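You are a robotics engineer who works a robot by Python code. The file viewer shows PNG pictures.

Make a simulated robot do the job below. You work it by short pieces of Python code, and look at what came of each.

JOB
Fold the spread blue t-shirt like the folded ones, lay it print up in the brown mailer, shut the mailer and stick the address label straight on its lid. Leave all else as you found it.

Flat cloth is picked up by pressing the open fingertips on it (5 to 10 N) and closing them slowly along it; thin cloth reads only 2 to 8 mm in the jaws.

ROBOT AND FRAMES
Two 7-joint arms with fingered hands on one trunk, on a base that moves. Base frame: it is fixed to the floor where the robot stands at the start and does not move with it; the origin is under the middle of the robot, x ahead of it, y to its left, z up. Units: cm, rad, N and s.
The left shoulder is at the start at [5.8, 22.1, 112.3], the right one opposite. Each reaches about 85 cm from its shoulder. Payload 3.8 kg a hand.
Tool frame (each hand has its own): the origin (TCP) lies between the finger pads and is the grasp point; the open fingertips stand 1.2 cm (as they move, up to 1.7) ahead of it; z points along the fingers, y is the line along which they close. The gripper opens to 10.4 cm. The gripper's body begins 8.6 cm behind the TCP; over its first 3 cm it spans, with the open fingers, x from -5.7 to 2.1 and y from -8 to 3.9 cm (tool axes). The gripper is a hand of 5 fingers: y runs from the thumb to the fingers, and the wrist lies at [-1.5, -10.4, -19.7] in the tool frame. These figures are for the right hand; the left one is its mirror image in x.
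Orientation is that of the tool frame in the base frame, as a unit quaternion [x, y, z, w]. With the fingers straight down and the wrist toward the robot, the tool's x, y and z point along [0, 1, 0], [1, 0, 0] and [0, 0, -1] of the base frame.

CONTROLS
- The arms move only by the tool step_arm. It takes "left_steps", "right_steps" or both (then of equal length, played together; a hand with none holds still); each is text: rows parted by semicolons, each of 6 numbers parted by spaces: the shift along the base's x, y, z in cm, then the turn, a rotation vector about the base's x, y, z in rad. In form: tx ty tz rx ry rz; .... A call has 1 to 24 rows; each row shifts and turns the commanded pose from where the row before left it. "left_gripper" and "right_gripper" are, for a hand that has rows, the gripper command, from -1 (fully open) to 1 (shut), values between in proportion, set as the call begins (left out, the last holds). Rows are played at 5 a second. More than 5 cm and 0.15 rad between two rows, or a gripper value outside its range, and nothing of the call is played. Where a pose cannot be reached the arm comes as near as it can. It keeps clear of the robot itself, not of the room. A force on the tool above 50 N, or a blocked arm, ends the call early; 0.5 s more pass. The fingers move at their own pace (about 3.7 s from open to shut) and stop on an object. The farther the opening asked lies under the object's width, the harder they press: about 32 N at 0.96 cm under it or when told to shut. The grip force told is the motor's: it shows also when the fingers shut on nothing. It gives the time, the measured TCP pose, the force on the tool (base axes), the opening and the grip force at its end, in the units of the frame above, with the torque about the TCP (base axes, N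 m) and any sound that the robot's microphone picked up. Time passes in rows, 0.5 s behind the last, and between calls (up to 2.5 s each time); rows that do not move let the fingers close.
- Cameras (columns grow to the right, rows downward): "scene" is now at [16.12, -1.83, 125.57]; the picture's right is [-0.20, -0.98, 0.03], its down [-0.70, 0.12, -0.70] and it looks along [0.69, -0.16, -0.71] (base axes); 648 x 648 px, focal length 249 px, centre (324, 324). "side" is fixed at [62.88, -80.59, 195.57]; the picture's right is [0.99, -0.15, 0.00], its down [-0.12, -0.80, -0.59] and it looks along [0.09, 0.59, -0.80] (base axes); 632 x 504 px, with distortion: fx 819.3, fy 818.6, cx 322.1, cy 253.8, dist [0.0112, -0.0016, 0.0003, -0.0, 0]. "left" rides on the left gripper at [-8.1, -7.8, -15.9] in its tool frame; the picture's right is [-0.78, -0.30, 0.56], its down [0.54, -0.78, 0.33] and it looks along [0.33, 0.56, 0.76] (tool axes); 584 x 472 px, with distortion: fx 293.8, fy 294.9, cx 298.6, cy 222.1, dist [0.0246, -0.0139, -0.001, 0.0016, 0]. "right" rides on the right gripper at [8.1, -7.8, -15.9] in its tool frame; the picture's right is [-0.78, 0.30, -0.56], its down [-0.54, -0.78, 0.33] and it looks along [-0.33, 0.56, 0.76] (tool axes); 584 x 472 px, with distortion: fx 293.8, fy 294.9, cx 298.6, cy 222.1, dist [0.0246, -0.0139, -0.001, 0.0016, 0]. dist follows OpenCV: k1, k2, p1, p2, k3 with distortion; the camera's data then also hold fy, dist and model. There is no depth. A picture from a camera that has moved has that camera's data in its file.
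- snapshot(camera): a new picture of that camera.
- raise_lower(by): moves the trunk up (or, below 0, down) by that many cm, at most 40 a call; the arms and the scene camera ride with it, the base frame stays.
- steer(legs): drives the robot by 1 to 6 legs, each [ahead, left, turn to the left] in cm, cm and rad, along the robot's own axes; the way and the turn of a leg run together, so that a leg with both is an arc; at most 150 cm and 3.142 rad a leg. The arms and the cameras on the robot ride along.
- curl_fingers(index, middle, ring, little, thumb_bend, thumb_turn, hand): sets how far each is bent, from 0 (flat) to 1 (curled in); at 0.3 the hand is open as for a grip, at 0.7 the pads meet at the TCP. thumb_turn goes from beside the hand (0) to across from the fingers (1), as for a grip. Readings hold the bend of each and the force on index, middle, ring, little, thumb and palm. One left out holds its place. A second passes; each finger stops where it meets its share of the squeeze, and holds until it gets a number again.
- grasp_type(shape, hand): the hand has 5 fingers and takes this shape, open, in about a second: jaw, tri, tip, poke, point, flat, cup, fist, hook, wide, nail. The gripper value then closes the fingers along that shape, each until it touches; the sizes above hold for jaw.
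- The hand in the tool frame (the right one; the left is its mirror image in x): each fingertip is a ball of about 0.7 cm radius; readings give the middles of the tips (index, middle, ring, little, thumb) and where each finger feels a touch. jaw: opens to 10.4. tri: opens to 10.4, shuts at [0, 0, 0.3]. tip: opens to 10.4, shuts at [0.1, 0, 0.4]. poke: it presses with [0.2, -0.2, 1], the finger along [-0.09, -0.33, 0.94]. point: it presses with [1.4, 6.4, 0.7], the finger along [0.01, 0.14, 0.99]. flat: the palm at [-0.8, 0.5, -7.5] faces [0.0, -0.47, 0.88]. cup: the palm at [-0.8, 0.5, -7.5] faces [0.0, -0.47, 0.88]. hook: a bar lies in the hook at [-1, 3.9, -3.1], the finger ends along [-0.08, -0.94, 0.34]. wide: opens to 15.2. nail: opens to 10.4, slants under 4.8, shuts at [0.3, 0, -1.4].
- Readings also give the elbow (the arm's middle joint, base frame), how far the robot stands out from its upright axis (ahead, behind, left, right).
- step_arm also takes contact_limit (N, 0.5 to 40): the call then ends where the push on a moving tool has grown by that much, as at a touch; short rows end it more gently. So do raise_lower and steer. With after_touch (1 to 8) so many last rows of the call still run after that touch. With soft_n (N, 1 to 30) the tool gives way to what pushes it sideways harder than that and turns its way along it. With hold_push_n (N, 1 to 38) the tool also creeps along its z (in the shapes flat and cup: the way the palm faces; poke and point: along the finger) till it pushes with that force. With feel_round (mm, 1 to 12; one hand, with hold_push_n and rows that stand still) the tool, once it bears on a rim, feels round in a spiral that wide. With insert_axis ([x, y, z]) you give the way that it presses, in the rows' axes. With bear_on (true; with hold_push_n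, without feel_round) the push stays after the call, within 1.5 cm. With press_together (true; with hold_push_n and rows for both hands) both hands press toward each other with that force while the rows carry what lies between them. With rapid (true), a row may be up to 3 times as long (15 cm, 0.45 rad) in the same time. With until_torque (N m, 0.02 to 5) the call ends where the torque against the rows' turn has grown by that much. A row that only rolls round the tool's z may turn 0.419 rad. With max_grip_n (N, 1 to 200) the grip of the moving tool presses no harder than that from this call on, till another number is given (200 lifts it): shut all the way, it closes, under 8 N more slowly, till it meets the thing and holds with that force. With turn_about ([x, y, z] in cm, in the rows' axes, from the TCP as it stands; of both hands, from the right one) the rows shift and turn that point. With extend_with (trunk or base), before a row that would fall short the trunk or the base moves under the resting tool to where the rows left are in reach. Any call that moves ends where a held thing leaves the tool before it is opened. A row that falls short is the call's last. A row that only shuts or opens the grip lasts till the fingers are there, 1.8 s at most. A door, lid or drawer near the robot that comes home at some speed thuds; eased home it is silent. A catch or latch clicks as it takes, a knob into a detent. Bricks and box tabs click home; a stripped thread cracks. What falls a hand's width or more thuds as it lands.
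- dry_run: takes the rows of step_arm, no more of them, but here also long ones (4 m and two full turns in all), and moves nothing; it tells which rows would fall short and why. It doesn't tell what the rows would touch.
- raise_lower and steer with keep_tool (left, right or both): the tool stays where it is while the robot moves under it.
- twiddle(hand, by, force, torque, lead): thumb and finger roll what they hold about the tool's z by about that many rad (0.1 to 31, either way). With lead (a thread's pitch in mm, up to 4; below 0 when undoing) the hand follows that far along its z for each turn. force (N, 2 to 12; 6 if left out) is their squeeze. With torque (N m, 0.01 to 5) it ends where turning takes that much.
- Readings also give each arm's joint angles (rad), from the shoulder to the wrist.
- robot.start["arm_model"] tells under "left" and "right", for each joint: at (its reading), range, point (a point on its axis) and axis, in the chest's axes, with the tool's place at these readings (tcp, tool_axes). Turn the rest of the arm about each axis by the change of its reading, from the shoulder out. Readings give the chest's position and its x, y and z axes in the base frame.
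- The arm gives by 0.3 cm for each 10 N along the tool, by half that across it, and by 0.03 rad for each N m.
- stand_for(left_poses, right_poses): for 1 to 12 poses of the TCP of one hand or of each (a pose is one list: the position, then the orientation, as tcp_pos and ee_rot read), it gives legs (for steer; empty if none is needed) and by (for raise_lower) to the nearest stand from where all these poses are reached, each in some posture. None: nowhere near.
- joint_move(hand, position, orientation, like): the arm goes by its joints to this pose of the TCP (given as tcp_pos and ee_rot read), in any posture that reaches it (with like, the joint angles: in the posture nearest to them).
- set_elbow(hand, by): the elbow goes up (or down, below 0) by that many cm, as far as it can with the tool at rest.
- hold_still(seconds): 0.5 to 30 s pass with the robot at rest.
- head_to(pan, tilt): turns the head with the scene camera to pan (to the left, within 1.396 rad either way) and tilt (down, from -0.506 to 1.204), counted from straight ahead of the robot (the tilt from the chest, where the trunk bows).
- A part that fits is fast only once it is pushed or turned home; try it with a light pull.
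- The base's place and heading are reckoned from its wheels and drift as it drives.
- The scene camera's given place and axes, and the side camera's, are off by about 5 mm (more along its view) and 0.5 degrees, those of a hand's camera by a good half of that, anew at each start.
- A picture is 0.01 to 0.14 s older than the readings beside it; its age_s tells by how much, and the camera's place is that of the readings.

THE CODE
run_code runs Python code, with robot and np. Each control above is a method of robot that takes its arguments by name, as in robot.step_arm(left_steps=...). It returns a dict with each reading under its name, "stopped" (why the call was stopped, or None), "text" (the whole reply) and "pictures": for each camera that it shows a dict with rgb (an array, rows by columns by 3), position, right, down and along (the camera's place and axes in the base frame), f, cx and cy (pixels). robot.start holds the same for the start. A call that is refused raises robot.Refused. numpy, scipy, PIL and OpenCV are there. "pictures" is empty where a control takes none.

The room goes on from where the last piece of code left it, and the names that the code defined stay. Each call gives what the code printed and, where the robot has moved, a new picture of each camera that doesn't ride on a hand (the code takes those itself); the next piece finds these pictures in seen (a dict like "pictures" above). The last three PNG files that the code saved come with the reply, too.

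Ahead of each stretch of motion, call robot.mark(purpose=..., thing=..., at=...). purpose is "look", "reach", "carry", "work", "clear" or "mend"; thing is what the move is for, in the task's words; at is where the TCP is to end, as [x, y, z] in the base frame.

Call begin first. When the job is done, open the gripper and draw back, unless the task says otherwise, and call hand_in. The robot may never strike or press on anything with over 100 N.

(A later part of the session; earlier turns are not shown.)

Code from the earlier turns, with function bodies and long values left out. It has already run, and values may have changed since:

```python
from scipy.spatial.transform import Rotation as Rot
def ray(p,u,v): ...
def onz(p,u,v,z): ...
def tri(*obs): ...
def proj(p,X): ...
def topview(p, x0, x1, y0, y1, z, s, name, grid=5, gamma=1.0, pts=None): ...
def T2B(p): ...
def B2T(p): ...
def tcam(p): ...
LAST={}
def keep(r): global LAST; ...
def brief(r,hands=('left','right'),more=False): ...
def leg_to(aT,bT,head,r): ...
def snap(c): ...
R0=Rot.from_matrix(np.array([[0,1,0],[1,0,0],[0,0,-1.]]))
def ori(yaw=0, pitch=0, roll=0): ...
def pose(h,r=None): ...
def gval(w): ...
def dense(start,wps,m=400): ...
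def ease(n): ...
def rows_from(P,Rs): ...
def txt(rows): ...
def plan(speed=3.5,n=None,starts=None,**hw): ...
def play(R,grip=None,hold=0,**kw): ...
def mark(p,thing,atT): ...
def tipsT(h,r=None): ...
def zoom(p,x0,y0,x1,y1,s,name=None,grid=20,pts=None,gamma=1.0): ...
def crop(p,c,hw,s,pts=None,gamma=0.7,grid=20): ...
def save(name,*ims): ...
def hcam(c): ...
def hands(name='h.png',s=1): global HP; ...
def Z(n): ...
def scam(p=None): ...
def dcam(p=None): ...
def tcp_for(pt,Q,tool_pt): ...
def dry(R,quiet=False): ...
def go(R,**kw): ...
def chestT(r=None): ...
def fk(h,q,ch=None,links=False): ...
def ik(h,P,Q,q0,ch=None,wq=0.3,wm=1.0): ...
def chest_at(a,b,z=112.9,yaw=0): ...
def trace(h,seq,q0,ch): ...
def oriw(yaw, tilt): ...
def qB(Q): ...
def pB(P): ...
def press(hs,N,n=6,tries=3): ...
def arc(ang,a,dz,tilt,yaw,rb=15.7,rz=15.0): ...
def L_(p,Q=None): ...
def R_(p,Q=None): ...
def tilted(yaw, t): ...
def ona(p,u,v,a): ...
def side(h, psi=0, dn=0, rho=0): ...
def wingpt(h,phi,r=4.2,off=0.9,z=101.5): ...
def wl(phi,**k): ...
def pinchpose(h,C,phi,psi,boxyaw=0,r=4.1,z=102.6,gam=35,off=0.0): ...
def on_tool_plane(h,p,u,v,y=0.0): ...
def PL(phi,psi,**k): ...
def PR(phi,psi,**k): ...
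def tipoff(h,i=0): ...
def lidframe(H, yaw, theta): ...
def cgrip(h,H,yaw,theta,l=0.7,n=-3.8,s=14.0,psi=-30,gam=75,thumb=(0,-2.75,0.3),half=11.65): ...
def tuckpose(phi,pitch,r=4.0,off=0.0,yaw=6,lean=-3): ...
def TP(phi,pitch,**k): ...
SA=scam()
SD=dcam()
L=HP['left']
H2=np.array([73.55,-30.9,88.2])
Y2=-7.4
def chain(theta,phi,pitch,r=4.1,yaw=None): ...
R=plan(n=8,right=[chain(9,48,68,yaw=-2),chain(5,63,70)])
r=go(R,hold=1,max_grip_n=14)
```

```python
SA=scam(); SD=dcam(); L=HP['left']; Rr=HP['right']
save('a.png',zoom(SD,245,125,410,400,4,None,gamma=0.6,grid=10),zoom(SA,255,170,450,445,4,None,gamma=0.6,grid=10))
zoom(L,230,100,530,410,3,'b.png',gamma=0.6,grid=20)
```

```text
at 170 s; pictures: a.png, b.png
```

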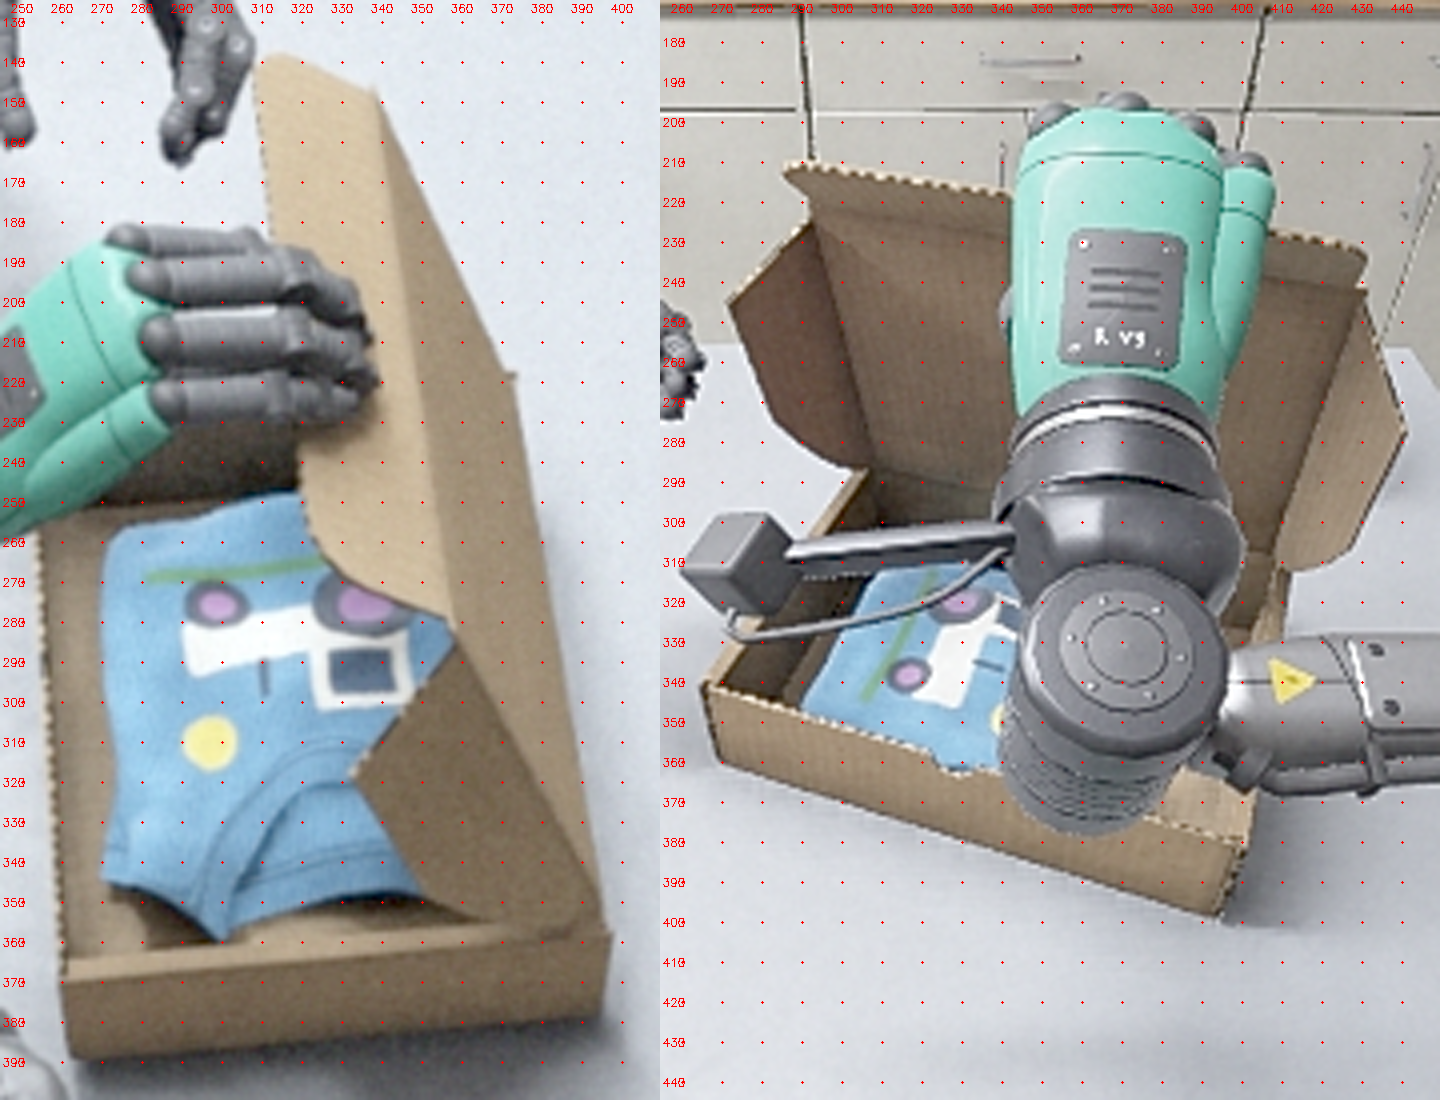

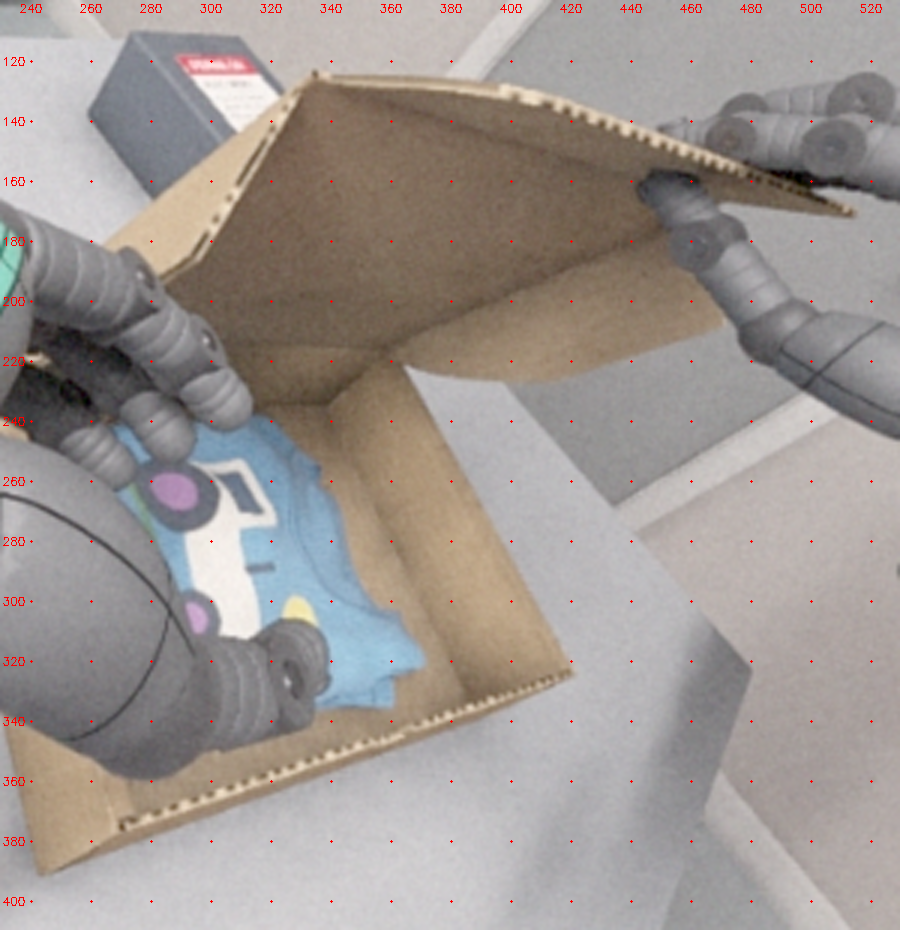

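```python
print('FL top',tri((SA,265,340),(L,268,376)))
print('FL bot',tri((SA,269.5,360),(L,244,391)))
print('FR top',tri((SD,259,368),(L,421,324),(SA,401,381)))
print('FR bot',tri((SD,262,389),(SA,394,399)))
print('BR top',tri((SD,397,357),(L,364,221)))
print('BL top',tri((SA,303,287),(SD,373,217)))
print('ear L',tri((SA,291,224),(SD,339,147),(L,335,124)))
print('ear R',tri((SA,430.5,242),(SD,358,281)))
print('wing L tip',tri((SA,271.5,245),(L,295,186)))
print('wing R tip',tri((SA,441,277),(SD,333,318),(L,471,207)))
print('tuck L',tri((SA,288,210.5),(SD,308,144)),'tuck R',tri((SA,426,231),(SD,323,260)))
```

```text
FL top (array([ 62.86, -14.13,  87.91]), [0.02, 0.02])
FL bot (array([ 62.78, -14.1 ,  81.71]), [0.05, 0.05])
FR top (array([ 53.86, -38.84,  87.98]), [0.04, 0.33, 0.29])
FR bot (array([ 53.9 , -38.82,  81.37]), [0.03, 0.03])
BR top (array([ 72.51, -45.7 ,  87.94]), [0.41, 0.41])
BL top (array([ 82.08, -20.1 ,  86.92]), [0.23, 0.23])
ear L (array([ 75.45, -19.79, 106.46]), [0.93, 0.17, 0.81])
ear R (array([ 67.45, -42.25, 106.13]), [0.23, 0.23])
wing L tip (array([ 73.33, -16.08, 102.81]), [0.36, 0.36])
wing R tip (array([ 63.16, -43.91, 102.85]), [0.52, 0.01, 0.52])
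tuck L (array([ 70.53, -19.97, 109.62]), [0.0, 0.0]) tuck R (array([ 63.73, -39.5 , 109.52]), [0.22, 0.22])
at 170 s; pictures: none, as the robot has not moved
```

```python
mark('mend','mailer (square it again)',[67.5,-29.5,110.3])
R=plan(n=9,right=[([68.3,-31,109.8],ori(-6,-56)),([68.0,-30.0,110.35],ori(6,-42))])
r=go(R,hold=1); brief(r,['right'],True); print(B2T(r['right_torque']))
hands()
SA=scam(); SD=dcam()
```

```text
t 171.8 stopped: None
  right tcpT [ 68.23 -30.16 109.94] F_T [ 1.2 -0.6  1. ] w 0.03 gf 14.3 ff [8.7, 2.2, 0.1, 0.0, 9.9, 0.0]
     tips [[0.54, 0.67, 0.42], [-1.07, 0.25, 0.37], [-2.67, 0.04, -0.16], [-4.17, 0.55, -1.3], [0.1, -0.76, 0.14]] q [1.564, 0.682, -1.222, 2.251, 0.257, -1.518, 1.278] elbowT [ 44. -65. 109.]
  > right_touch: [[0.7, 0.28, 0.31], [-1.01, -0.26, 0.19], -, -, [-0.19, -0.34, 0.17]]
  > right joints allow a turn about the tool's z of: [0.698, -4.363]
[ 0.00070468  0.07279769 -0.05      ]
at 172 s; pictures: scene, side, h.png
```

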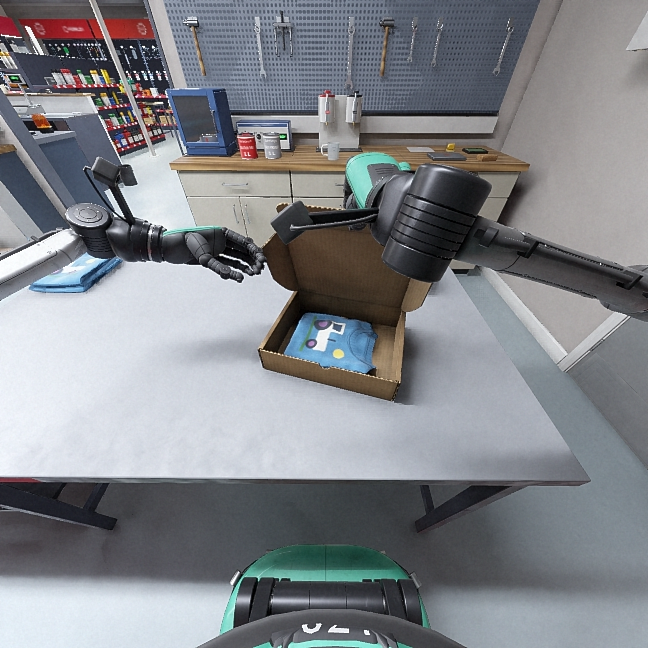

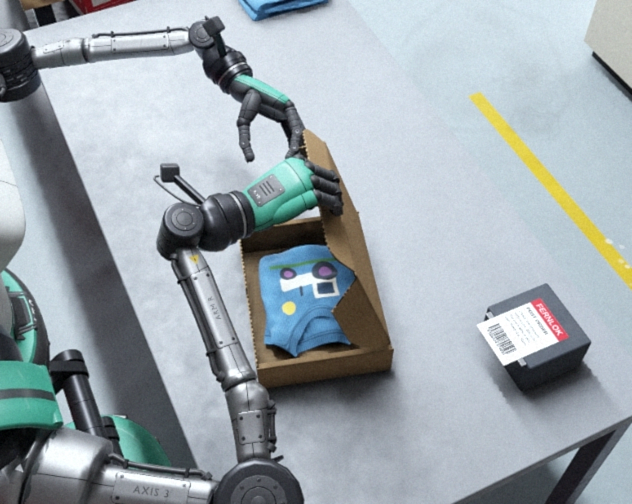

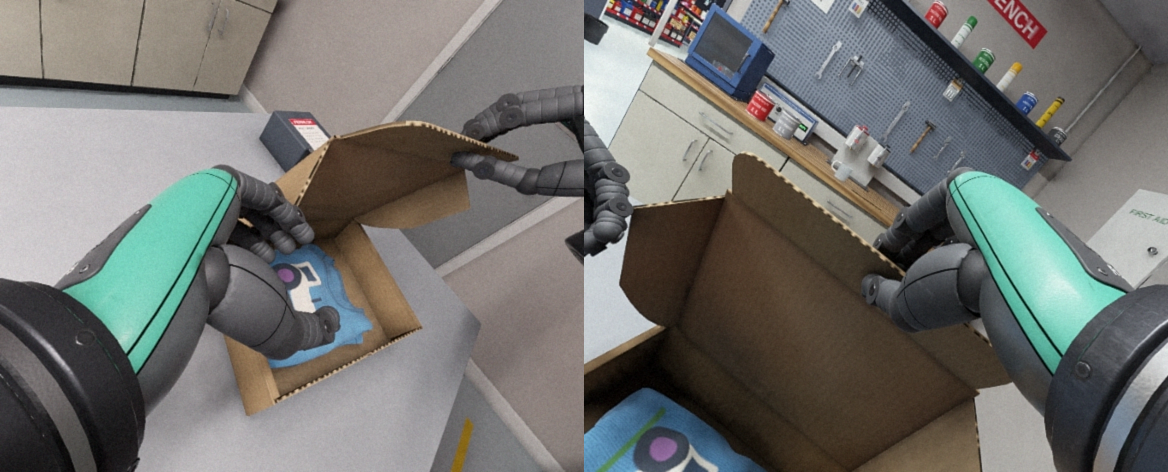

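```python
SA=scam(); SD=dcam(); hands('h.png')
brief(LAST)
```

```text
t 171.8 stopped: None
  left tcpT [ 67.28 -12.47 102.29] F_T [-0.1 -0.3  0.6] w 4.7 gf 0.0 ff [0.1, 0.0, 0.0, 0.1, 0.0, 0.0]
  right tcpT [ 68.23 -30.16 109.94] F_T [ 1.2 -0.6  1. ] w 0.03 gf 14.3 ff [8.7, 2.2, 0.1, 0.0, 9.9, 0.0]
  > right_touch: [[0.7, 0.28, 0.31], [-1.01, -0.26, 0.19], -, -, [-0.19, -0.34, 0.17]]
  > right joints allow a turn about the tool's z of: [0.698, -4.363]
at 172 s; pictures: h.png
```

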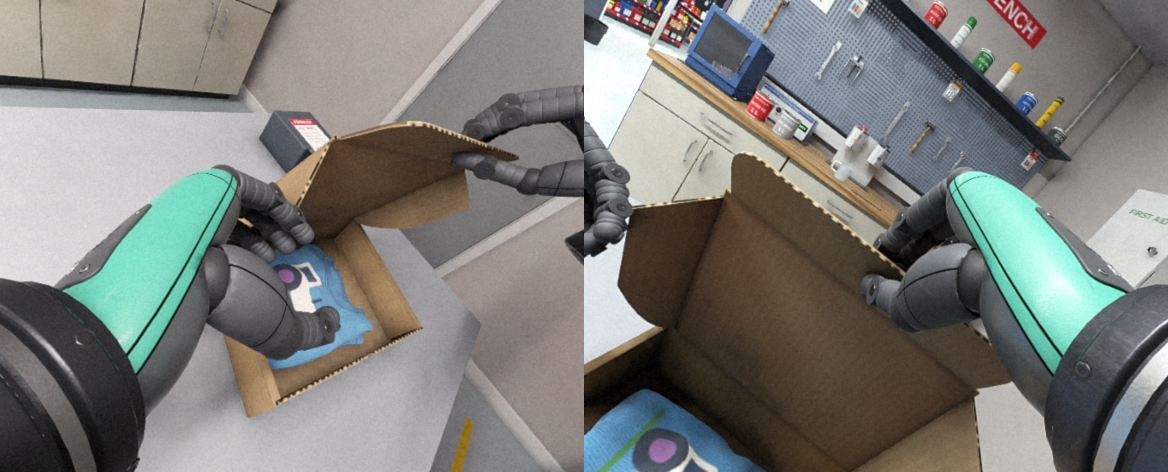

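```python
zoom(SA,220,130,500,410,4,'s1.png',grid=20,gamma=0.8)
zoom(SD,290,200,600,504,3,'s2.png',grid=20,gamma=0.8)
```

```text
at 172 s; pictures: s1.png, s2.png
```

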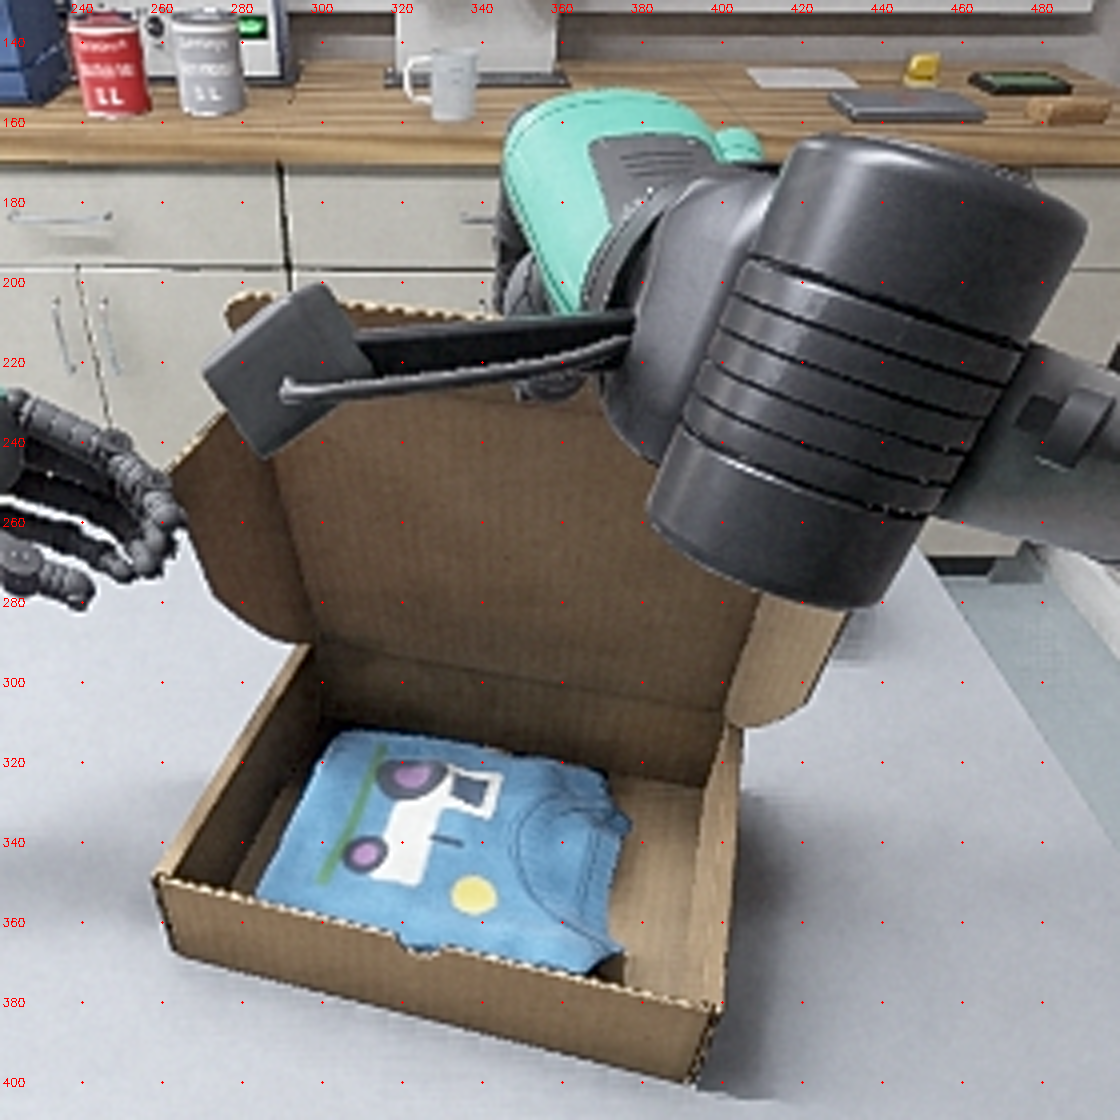

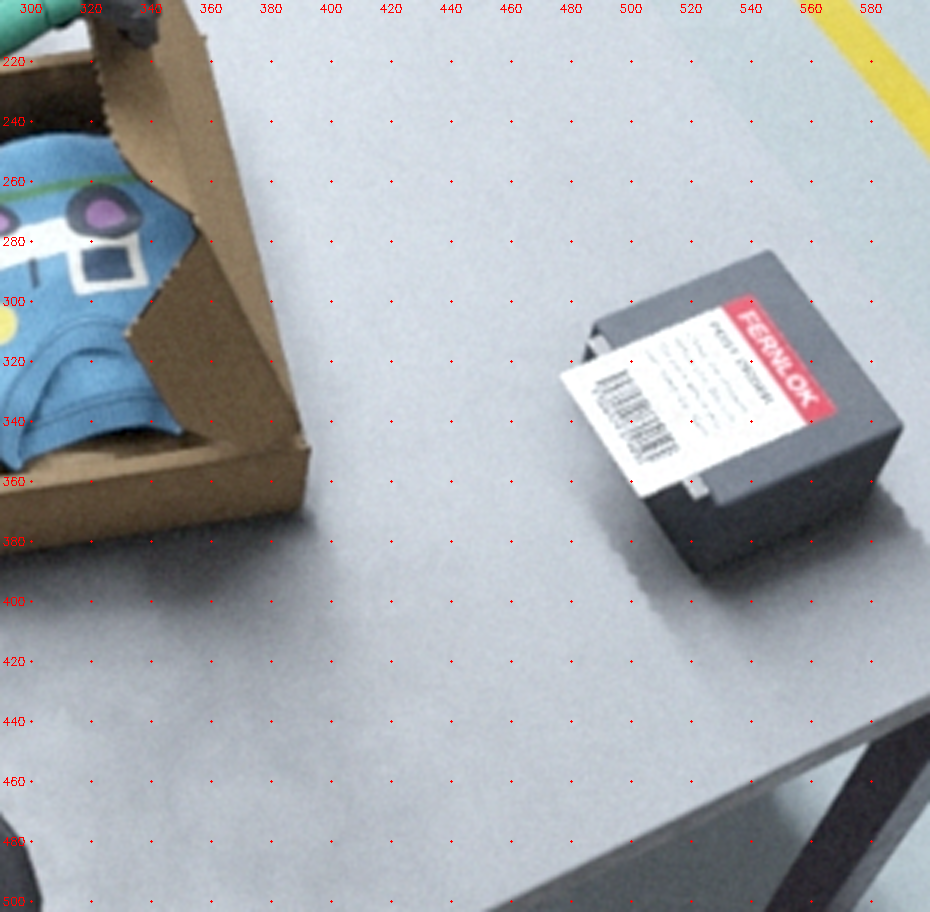

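```python
for nm,(u,v) in dict(FL=(258,348.5),FR=(400,382),BL=(295.5,290.5),BR=(405,311)).items():
    print(nm,np.round(onz(SA,u,v,88.1),2))
for nm,(u,v) in dict(FLb=(262.5,367.5),FRb=(393.5,400)).items():
    print(nm,np.round(onz(SA,u,v,82.1),2))
print('side BR',np.round(onz(SD,393,348),2) if False else np.round(onz(SD,393,348,88.1),2))
zoom(SD,170,130,430,420,4,'s2.png',grid=20,gamma=0.8)
print(tipsT('left'));print(tipsT('right'))
```

```text
FL [ 60.48 -13.3   88.1 ]
FR [ 53.29 -38.35  88.1 ]
BL [ 78.58 -18.79  88.1 ]
BR [ 71.21 -43.3   88.1 ]
FLb [ 60.49 -13.1   82.1 ]
FRb [ 53.32 -38.44  82.1 ]
side BR [ 73.06 -44.15  88.1 ]
[[ 69.72310715 -14.23348161 102.49478557]
 [ 70.08660408 -13.6736575  100.98711619]
 [ 70.55887417 -12.66494193  99.59242846]
 [ 71.22930516 -11.14651188  98.67515398]
 [ 64.31559336 -11.49842833 102.33237204]]
[[ 68.96019593 -29.55164503 110.07062952]
 [ 68.76248028 -31.18840177 109.84055149]
 [ 68.39974333 -32.82607761 110.10783361]
 [ 68.15488148 -34.34480545 111.30916972]
 [ 67.754905   -30.10986301 109.32728138]]
at 172 s; pictures: s2.png
```

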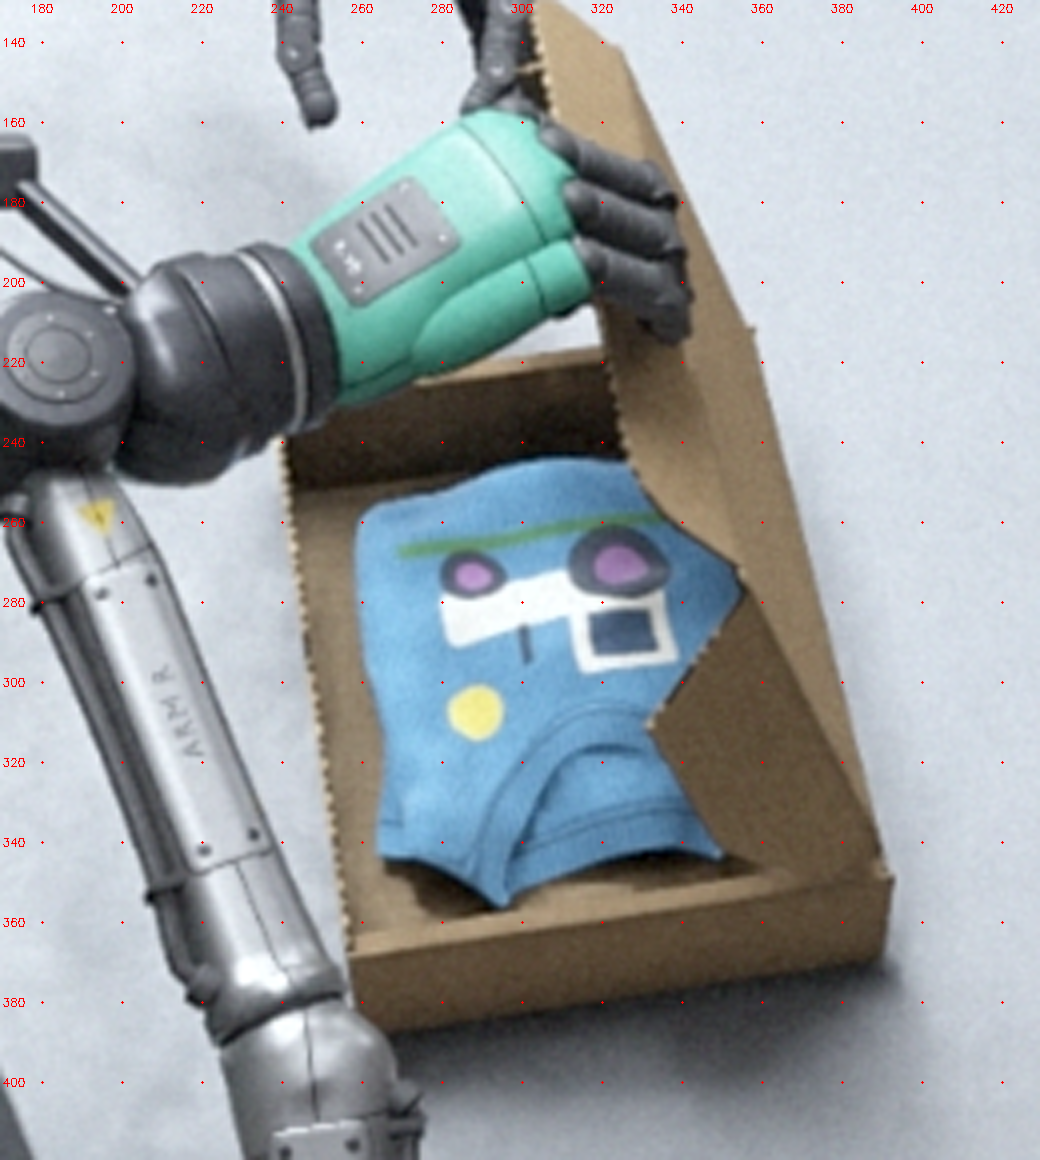

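```python
def Rz(d): return Rot.from_euler('z',d,degrees=True)
def Ry(d): return Rot.from_euler('y',d,degrees=True)
def Rx(d): return Rot.from_euler('x',d,degrees=True)
def cat(*Rs):
    hs=set(h for R in Rs for h in R)
    out={h:[] for h in hs}
    for R in Rs:
        n=len(next(iter(R.values())))
        for h in hs: out[h].append(R.get(h,np.zeros((n,6))))
    return {h:np.vstack(v) for h,v in out.items()}
H0=np.array([75.9,-31.3,88.1]); Y0=-16.0
OFF={'left':np.array([0.7,0,0.15]),'right':np.array([0,-0.6,-0.25])}
def boxpt(H,yaw,x,l,z): return np.array(H)+Rz(yaw).apply([-x,l,z])
def wallpose(H,yaw,z=-1.2,l=12.65,x=16.8):
    Q=Rz(yaw)*Rx(-24)*Ry(-10)*Rz(-90)*R0
    return (boxpt(H+OFF['left'],yaw,x,l,z),Q)
PL,QL=pose('left'); PR,QR=pose('right')
W0=wallpose(H0,Y0); W0up=wallpose(H0,Y0,z=4.5,l=13.6,x=17.5)
from scipy.spatial.transform import Slerp
def qmid(A,B,t): return Slerp([0,1],Rot.concatenate([A,B]))(t)
R1=plan(left=[(PL+[-3.0,3.0,-1.5],qmid(QL,W0[1],0.2)),W0up,W0],speed=2.5)
dry(R1)
# squaring about the box centre
C0=boxpt(H0,Y0,9.9,0,0); C1=np.array([66.0,-27.6,88.1]); H1=C1+[9.9,0,0]
def mv(P,t): return C0+(C1-C0)*t+Rz(16*t).apply(P-C0)
R2=plan(n=8,starts={'left':W0},left=[(mv(W0[0],t),Rz(16*t)*W0[1]) for t in (0.5,1)],right=[(mv(PR,t),ori(6-6*t,-42)) for t in (0.5,1)])
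dry(cat(R1,R2))
W1=(mv(W0[0],1),Rz(16)*W0[1]); P1=(mv(PR,1),ori(0,-42))
print(W1[0],P1[0])
Qf=ori(0,-85); Pf=tcp_for(H1+OFF['right']+[-4.2,0,18.4],Qf,(0,0,0.3))
R3=plan(n=12,starts={'right':P1},right=[(Pf,Qf)])
print(Pf); dry(cat(R1,R2,R3))
print(LAST['right_elbow'] if 'right_elbow' in LAST else [k for k in LAST.keys()])
```

```text
dry 24 rows: every row is in reach
dry 32 rows: every row is in reach
[ 59.77288319 -14.75705385  87.05      ] [ 68.21671958 -28.61869733 109.94      ]
[ 71.40114159 -28.2        106.27614672]
dry 44 rows: every row is in reach
[60.6, -49.92, 108.79]
at 172 s; pictures: scene, side
```

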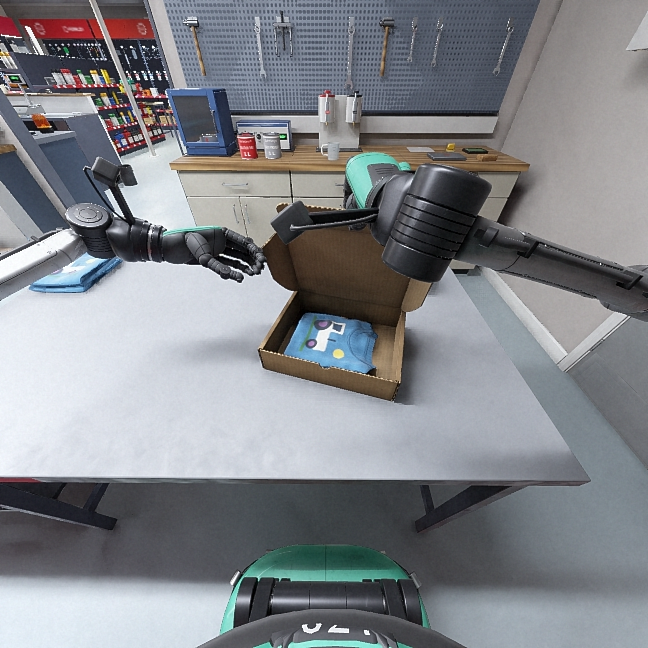

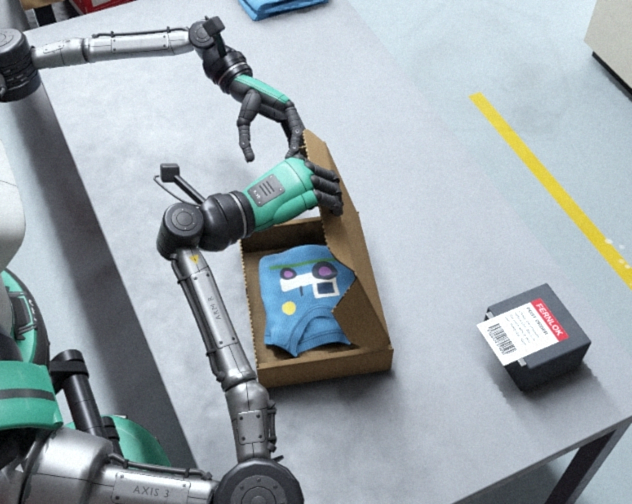

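```python
mark('reach','mailer left wall',W0[0])
R1=plan(left=[(PL+[-3.0,3.0,-1.5],qmid(QL,W0[1],0.2)),W0up],speed=2.5)
r=go(R1,grip={'left':gval(3.8)}); brief(r)
SA=scam(); SD=dcam(); hands('h.png')
zoom(SA,190,200,430,410,4,'s1.png',grid=20,gamma=0.8,pts=list(tipsT('left')-OFF['left']))
print(tipsT('left'))
```

```text
t 176.8 stopped: None
  left tcpT [ 63.45 -13.46  92.74] F_T [0.2 0.1 0.2] w 3.92 gf 0.1 ff [0.1, 0.1, 0.0, 0.0, 0.0, 0.0]
  right tcpT [ 68.18 -30.14 110.03] F_T [1.1 0.7 3.3] w 0.0 gf 13.7 ff [9.6, 2.4, 0.3, 0.0, 10.3, 0.1]
  > right_touch: [[0.71, 0.37, 0.39], [-1.02, -0.22, 0.37], -, -, [-0.17, -0.25, 0.3]]
  > left joints allow a turn about the tool's z of: [1.92, -3.84]
[[ 62.27483599 -15.69628116  93.19911751]
 [ 63.85857491 -16.16984816  93.60483331]
 [ 65.49198498 -16.40825022  94.25678116]
 [ 66.86869625 -16.31453786  95.69923881]
 [ 64.06967298 -11.17859616  91.37338959]]
at 177 s; pictures: scene, side, h.png, s1.png
```

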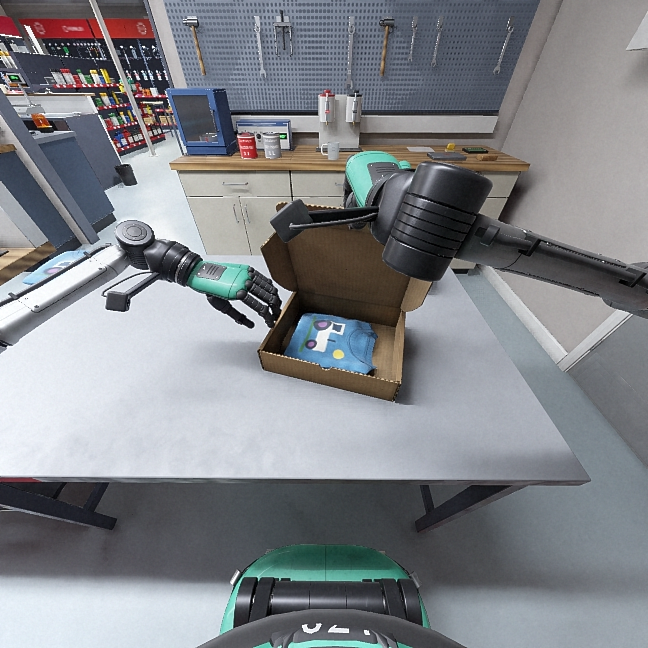

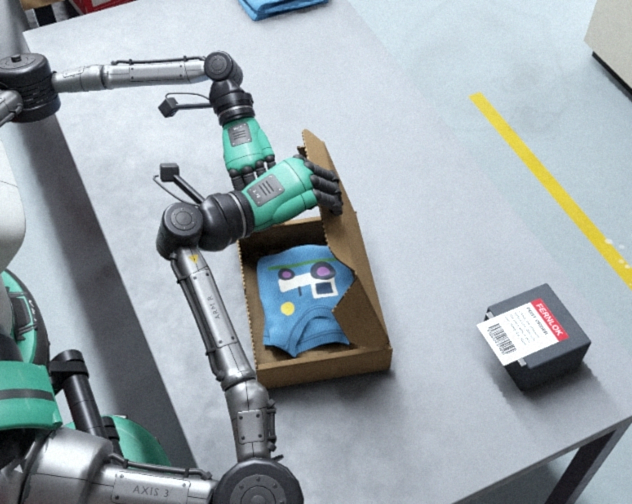

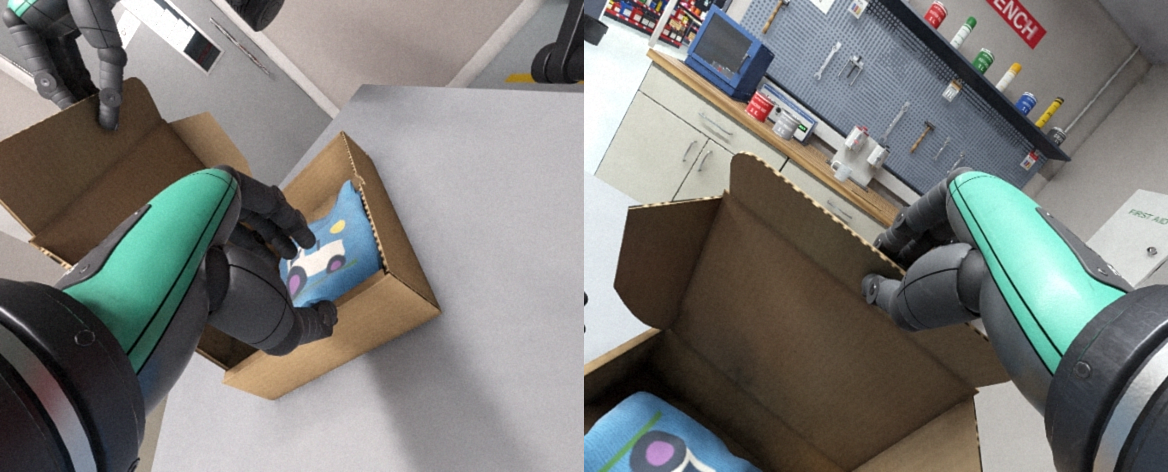

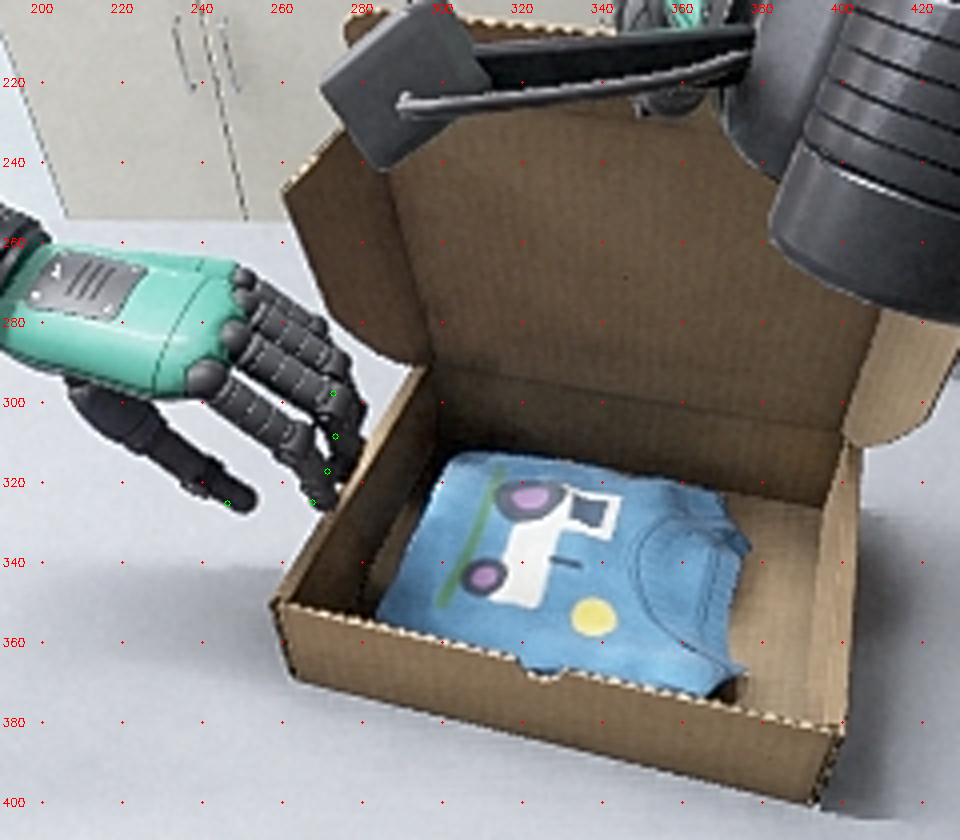

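```python
L=HP['left']
zoom(L,200,110,460,420,3.5,'s1.png',grid=20,gamma=0.8)
for nm,(u,v,z) in dict(FL=(386,273,88.25),FLb=(440,313,82.25),BLb=(275,399,82.25),FR=(342,131,88.25),FRb=(375,158,82.25),BL=(222,382,88.25)).items():
    print(nm,np.round(onz(L,u,v,z),2))
for nm,(u,v) in dict(FL=(257.5,349.5),FR=(400,382),BL=(295,290.5),BR=(405,311)).items():
    print(nm,np.round(onz(SA,u,v,88.1),2))
print(W0[0])
```

```text
FL [ 60.31 -13.38  88.25]
FLb [ 60.25 -12.88  82.25]
BLb [ 79.42 -17.89  82.25]
FR [ 53.61 -39.04  88.25]
FRb [ 53.29 -37.68  82.25]
BL [ 80.23 -18.36  88.25]
FL [ 60.14 -13.28  88.1 ]
FR [ 53.21 -38.31  88.1 ]
BL [ 78.41 -18.69  88.1 ]
BR [ 71.08 -43.24  88.1 ]
[ 63.93761606 -14.50933197  87.05      ]
at 177 s; pictures: s1.png
```

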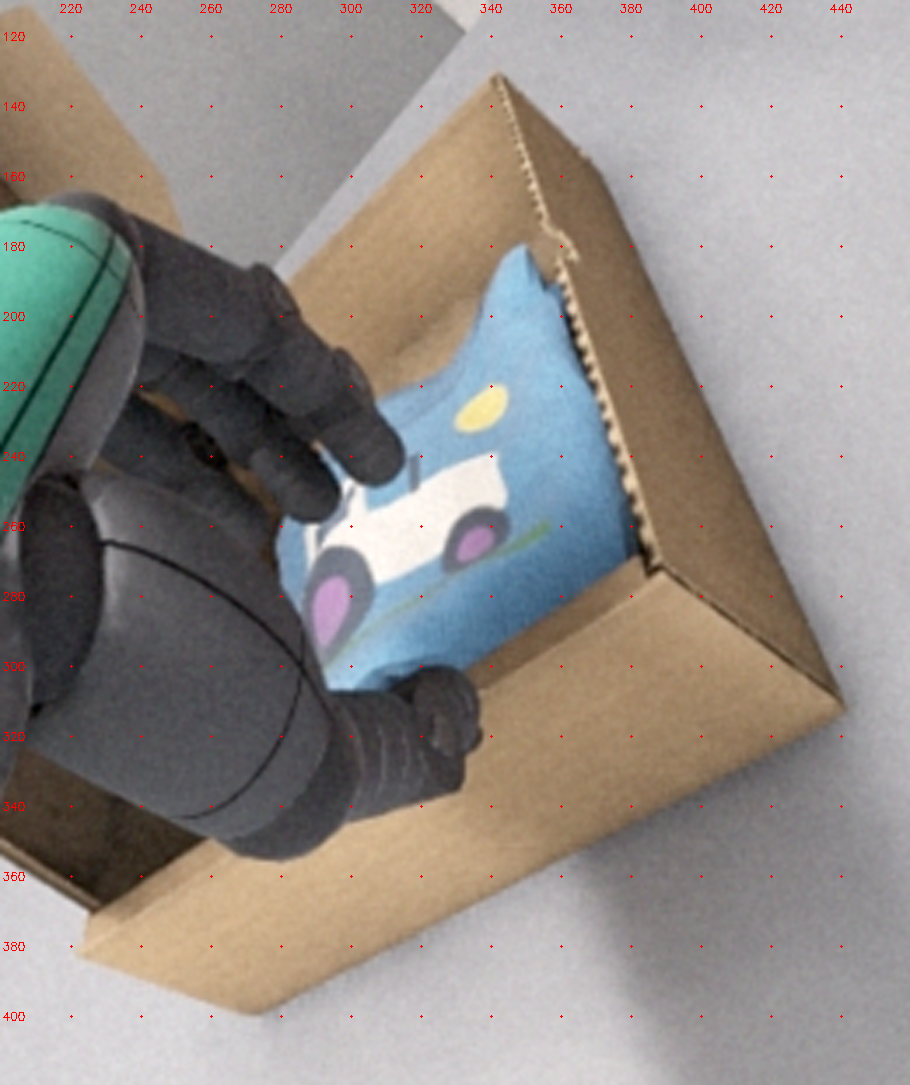

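```python
W0=(np.array([63.6,-14.3,86.6]),W0[1])
mark('reach','mailer left wall',W0[0])
r=go(plan(n=6,left=[W0]),contact_limit=6); brief(r,('left',))
if not r['stopped']:
    r=keep(robot.step_arm(left_steps=Z(3),left_gripper=1,max_grip_n=16)); brief(r)
hands('h.png')
```

```text
t 179.8 stopped: None
  left tcpT [ 63.66 -14.23  86.55] F_T [ 0.  -0.2  0.6] w 3.92 gf 0.0 ff [0.0, 0.0, 0.0, 0.0, 0.0, 0.1]
  > right_touch: [[0.57, 0.25, 0.45], [-0.97, -0.22, 0.44], -, -, [-0.21, -0.33, 0.34]]
  > left joints allow a turn about the tool's z of: [1.92, -1.047]
t 182.4 stopped: None
  left tcpT [ 63.64 -14.27  86.56] F_T [-0.3 -1.3  1. ] w 0.55 gf 16.4 ff [7.1, 4.9, 2.6, 2.3, 15.5, 0.1]
  right tcpT [ 68.16 -30.16 110.03] F_T [0.7 0.9 3.1] w 0.0 gf 14.0 ff [9.0, 2.1, 0.4, 0.0, 10.0, 0.1]
  > left_mean force: [0.21, -1.05, 0.72]
  > left_touch: [[-0.49, 0.33, 0.23], [1.08, 0.31, 0.23], [2.68, 0.62, -0.22], [4.23, 0.92, -1.04], [-0.06, -0.94, 0.51]]
  > right_mean force: [0.58, 1.06, 3.16]
  > right_touch: [[0.65, 0.3, 0.42], [-1.11, -0.2, 0.34], [-2.61, -0.59, -0.23], -, [-0.2, -0.22, 0.26]]
  > left joints allow a turn about the tool's z of: [1.92, -1.047]
at 182 s; pictures: scene, side, h.png
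```

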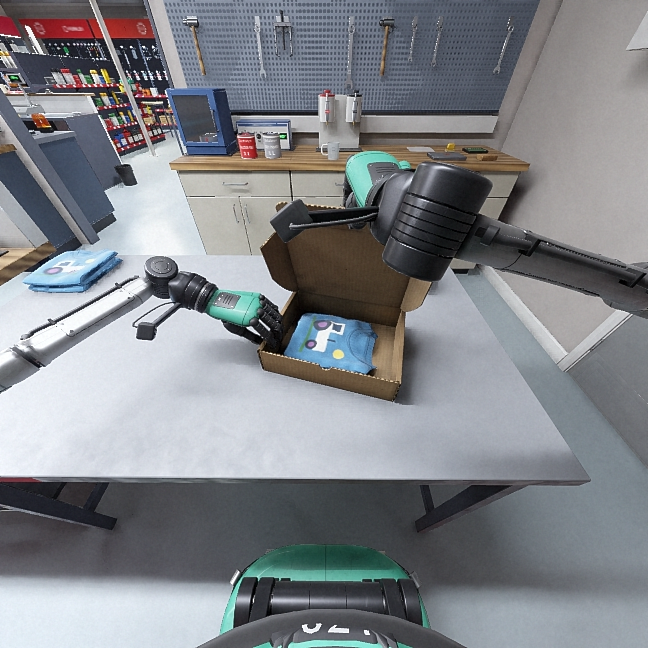

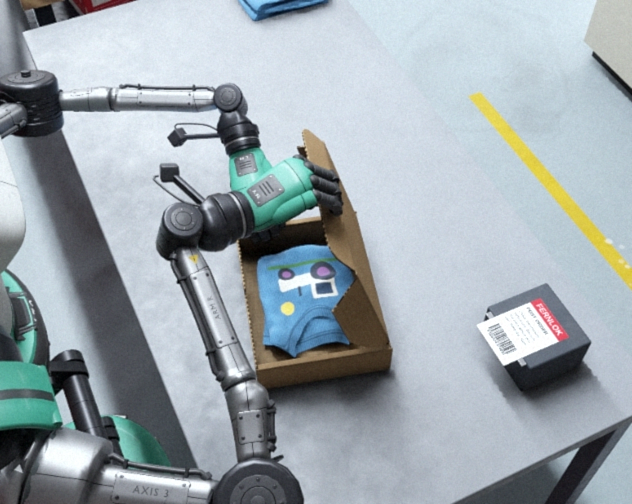

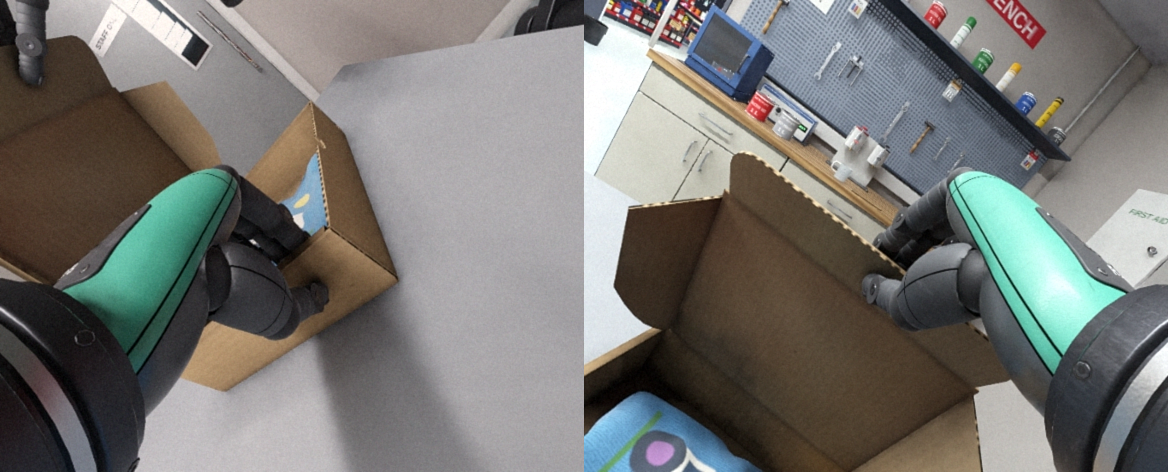

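```python
PL,QL=pose('left'); PR,QR=pose('right')
C0=np.array([66.1,-28.5,88.1]); C1=np.array([66.0,-27.6,88.1]); DY=15.5
def mv(P,t): return C0+(C1-C0)*t+Rz(DY*t).apply(P-C0)
R2=plan(n=8,left=[(mv(PL,t),Rz(DY*t)*QL) for t in (0.5,1)],right=[(mv(PR,t)+[0,0,0.1*t],ori(6-6*t,-42)) for t in (0.5,1)])
mark('mend','mailer, set square again',mv(PL,1))
r=go(R2); brief(r)
SA=scam(); SD=dcam(); hands('h.png')
zoom(SA,220,180,460,420,4,'s1.png',grid=20,gamma=0.8)
```

```text
t 184.4 stopped: None
  left tcpT [ 59.85 -14.52  86.6 ] F_T [ 2.8 -0.1  1.6] w 0.5 gf 16.1 ff [6.4, 5.1, 2.6, 2.6, 16.4, 0.0]
  right tcpT [ 68.44 -28.63 110.15] F_T [ 0.  -1.3  4.7] w 0.0 gf 14.0 ff [5.7, 3.1, 4.6, 1.1, 12.5, 0.1]
  > left_touch: [[-0.58, 0.19, 0.24], [1.11, 0.33, 0.26], [2.78, 0.61, -0.22], [4.22, 0.87, -0.99], [-0.04, -0.89, 0.52]]
  > right_touch: [[0.62, 0.01, 0.32], [-1.13, -0.01, 0.37], [-2.74, 0.0, -0.05], [-4.15, 0.12, -1.33], [-0.15, -0.25, 0.31]]
  > left joints allow a turn about the tool's z of: [2.443, -0.524]
  > right joints allow a turn about the tool's z of: [0.524, -4.363]
at 184 s; pictures: scene, side, h.png, s1.png
```

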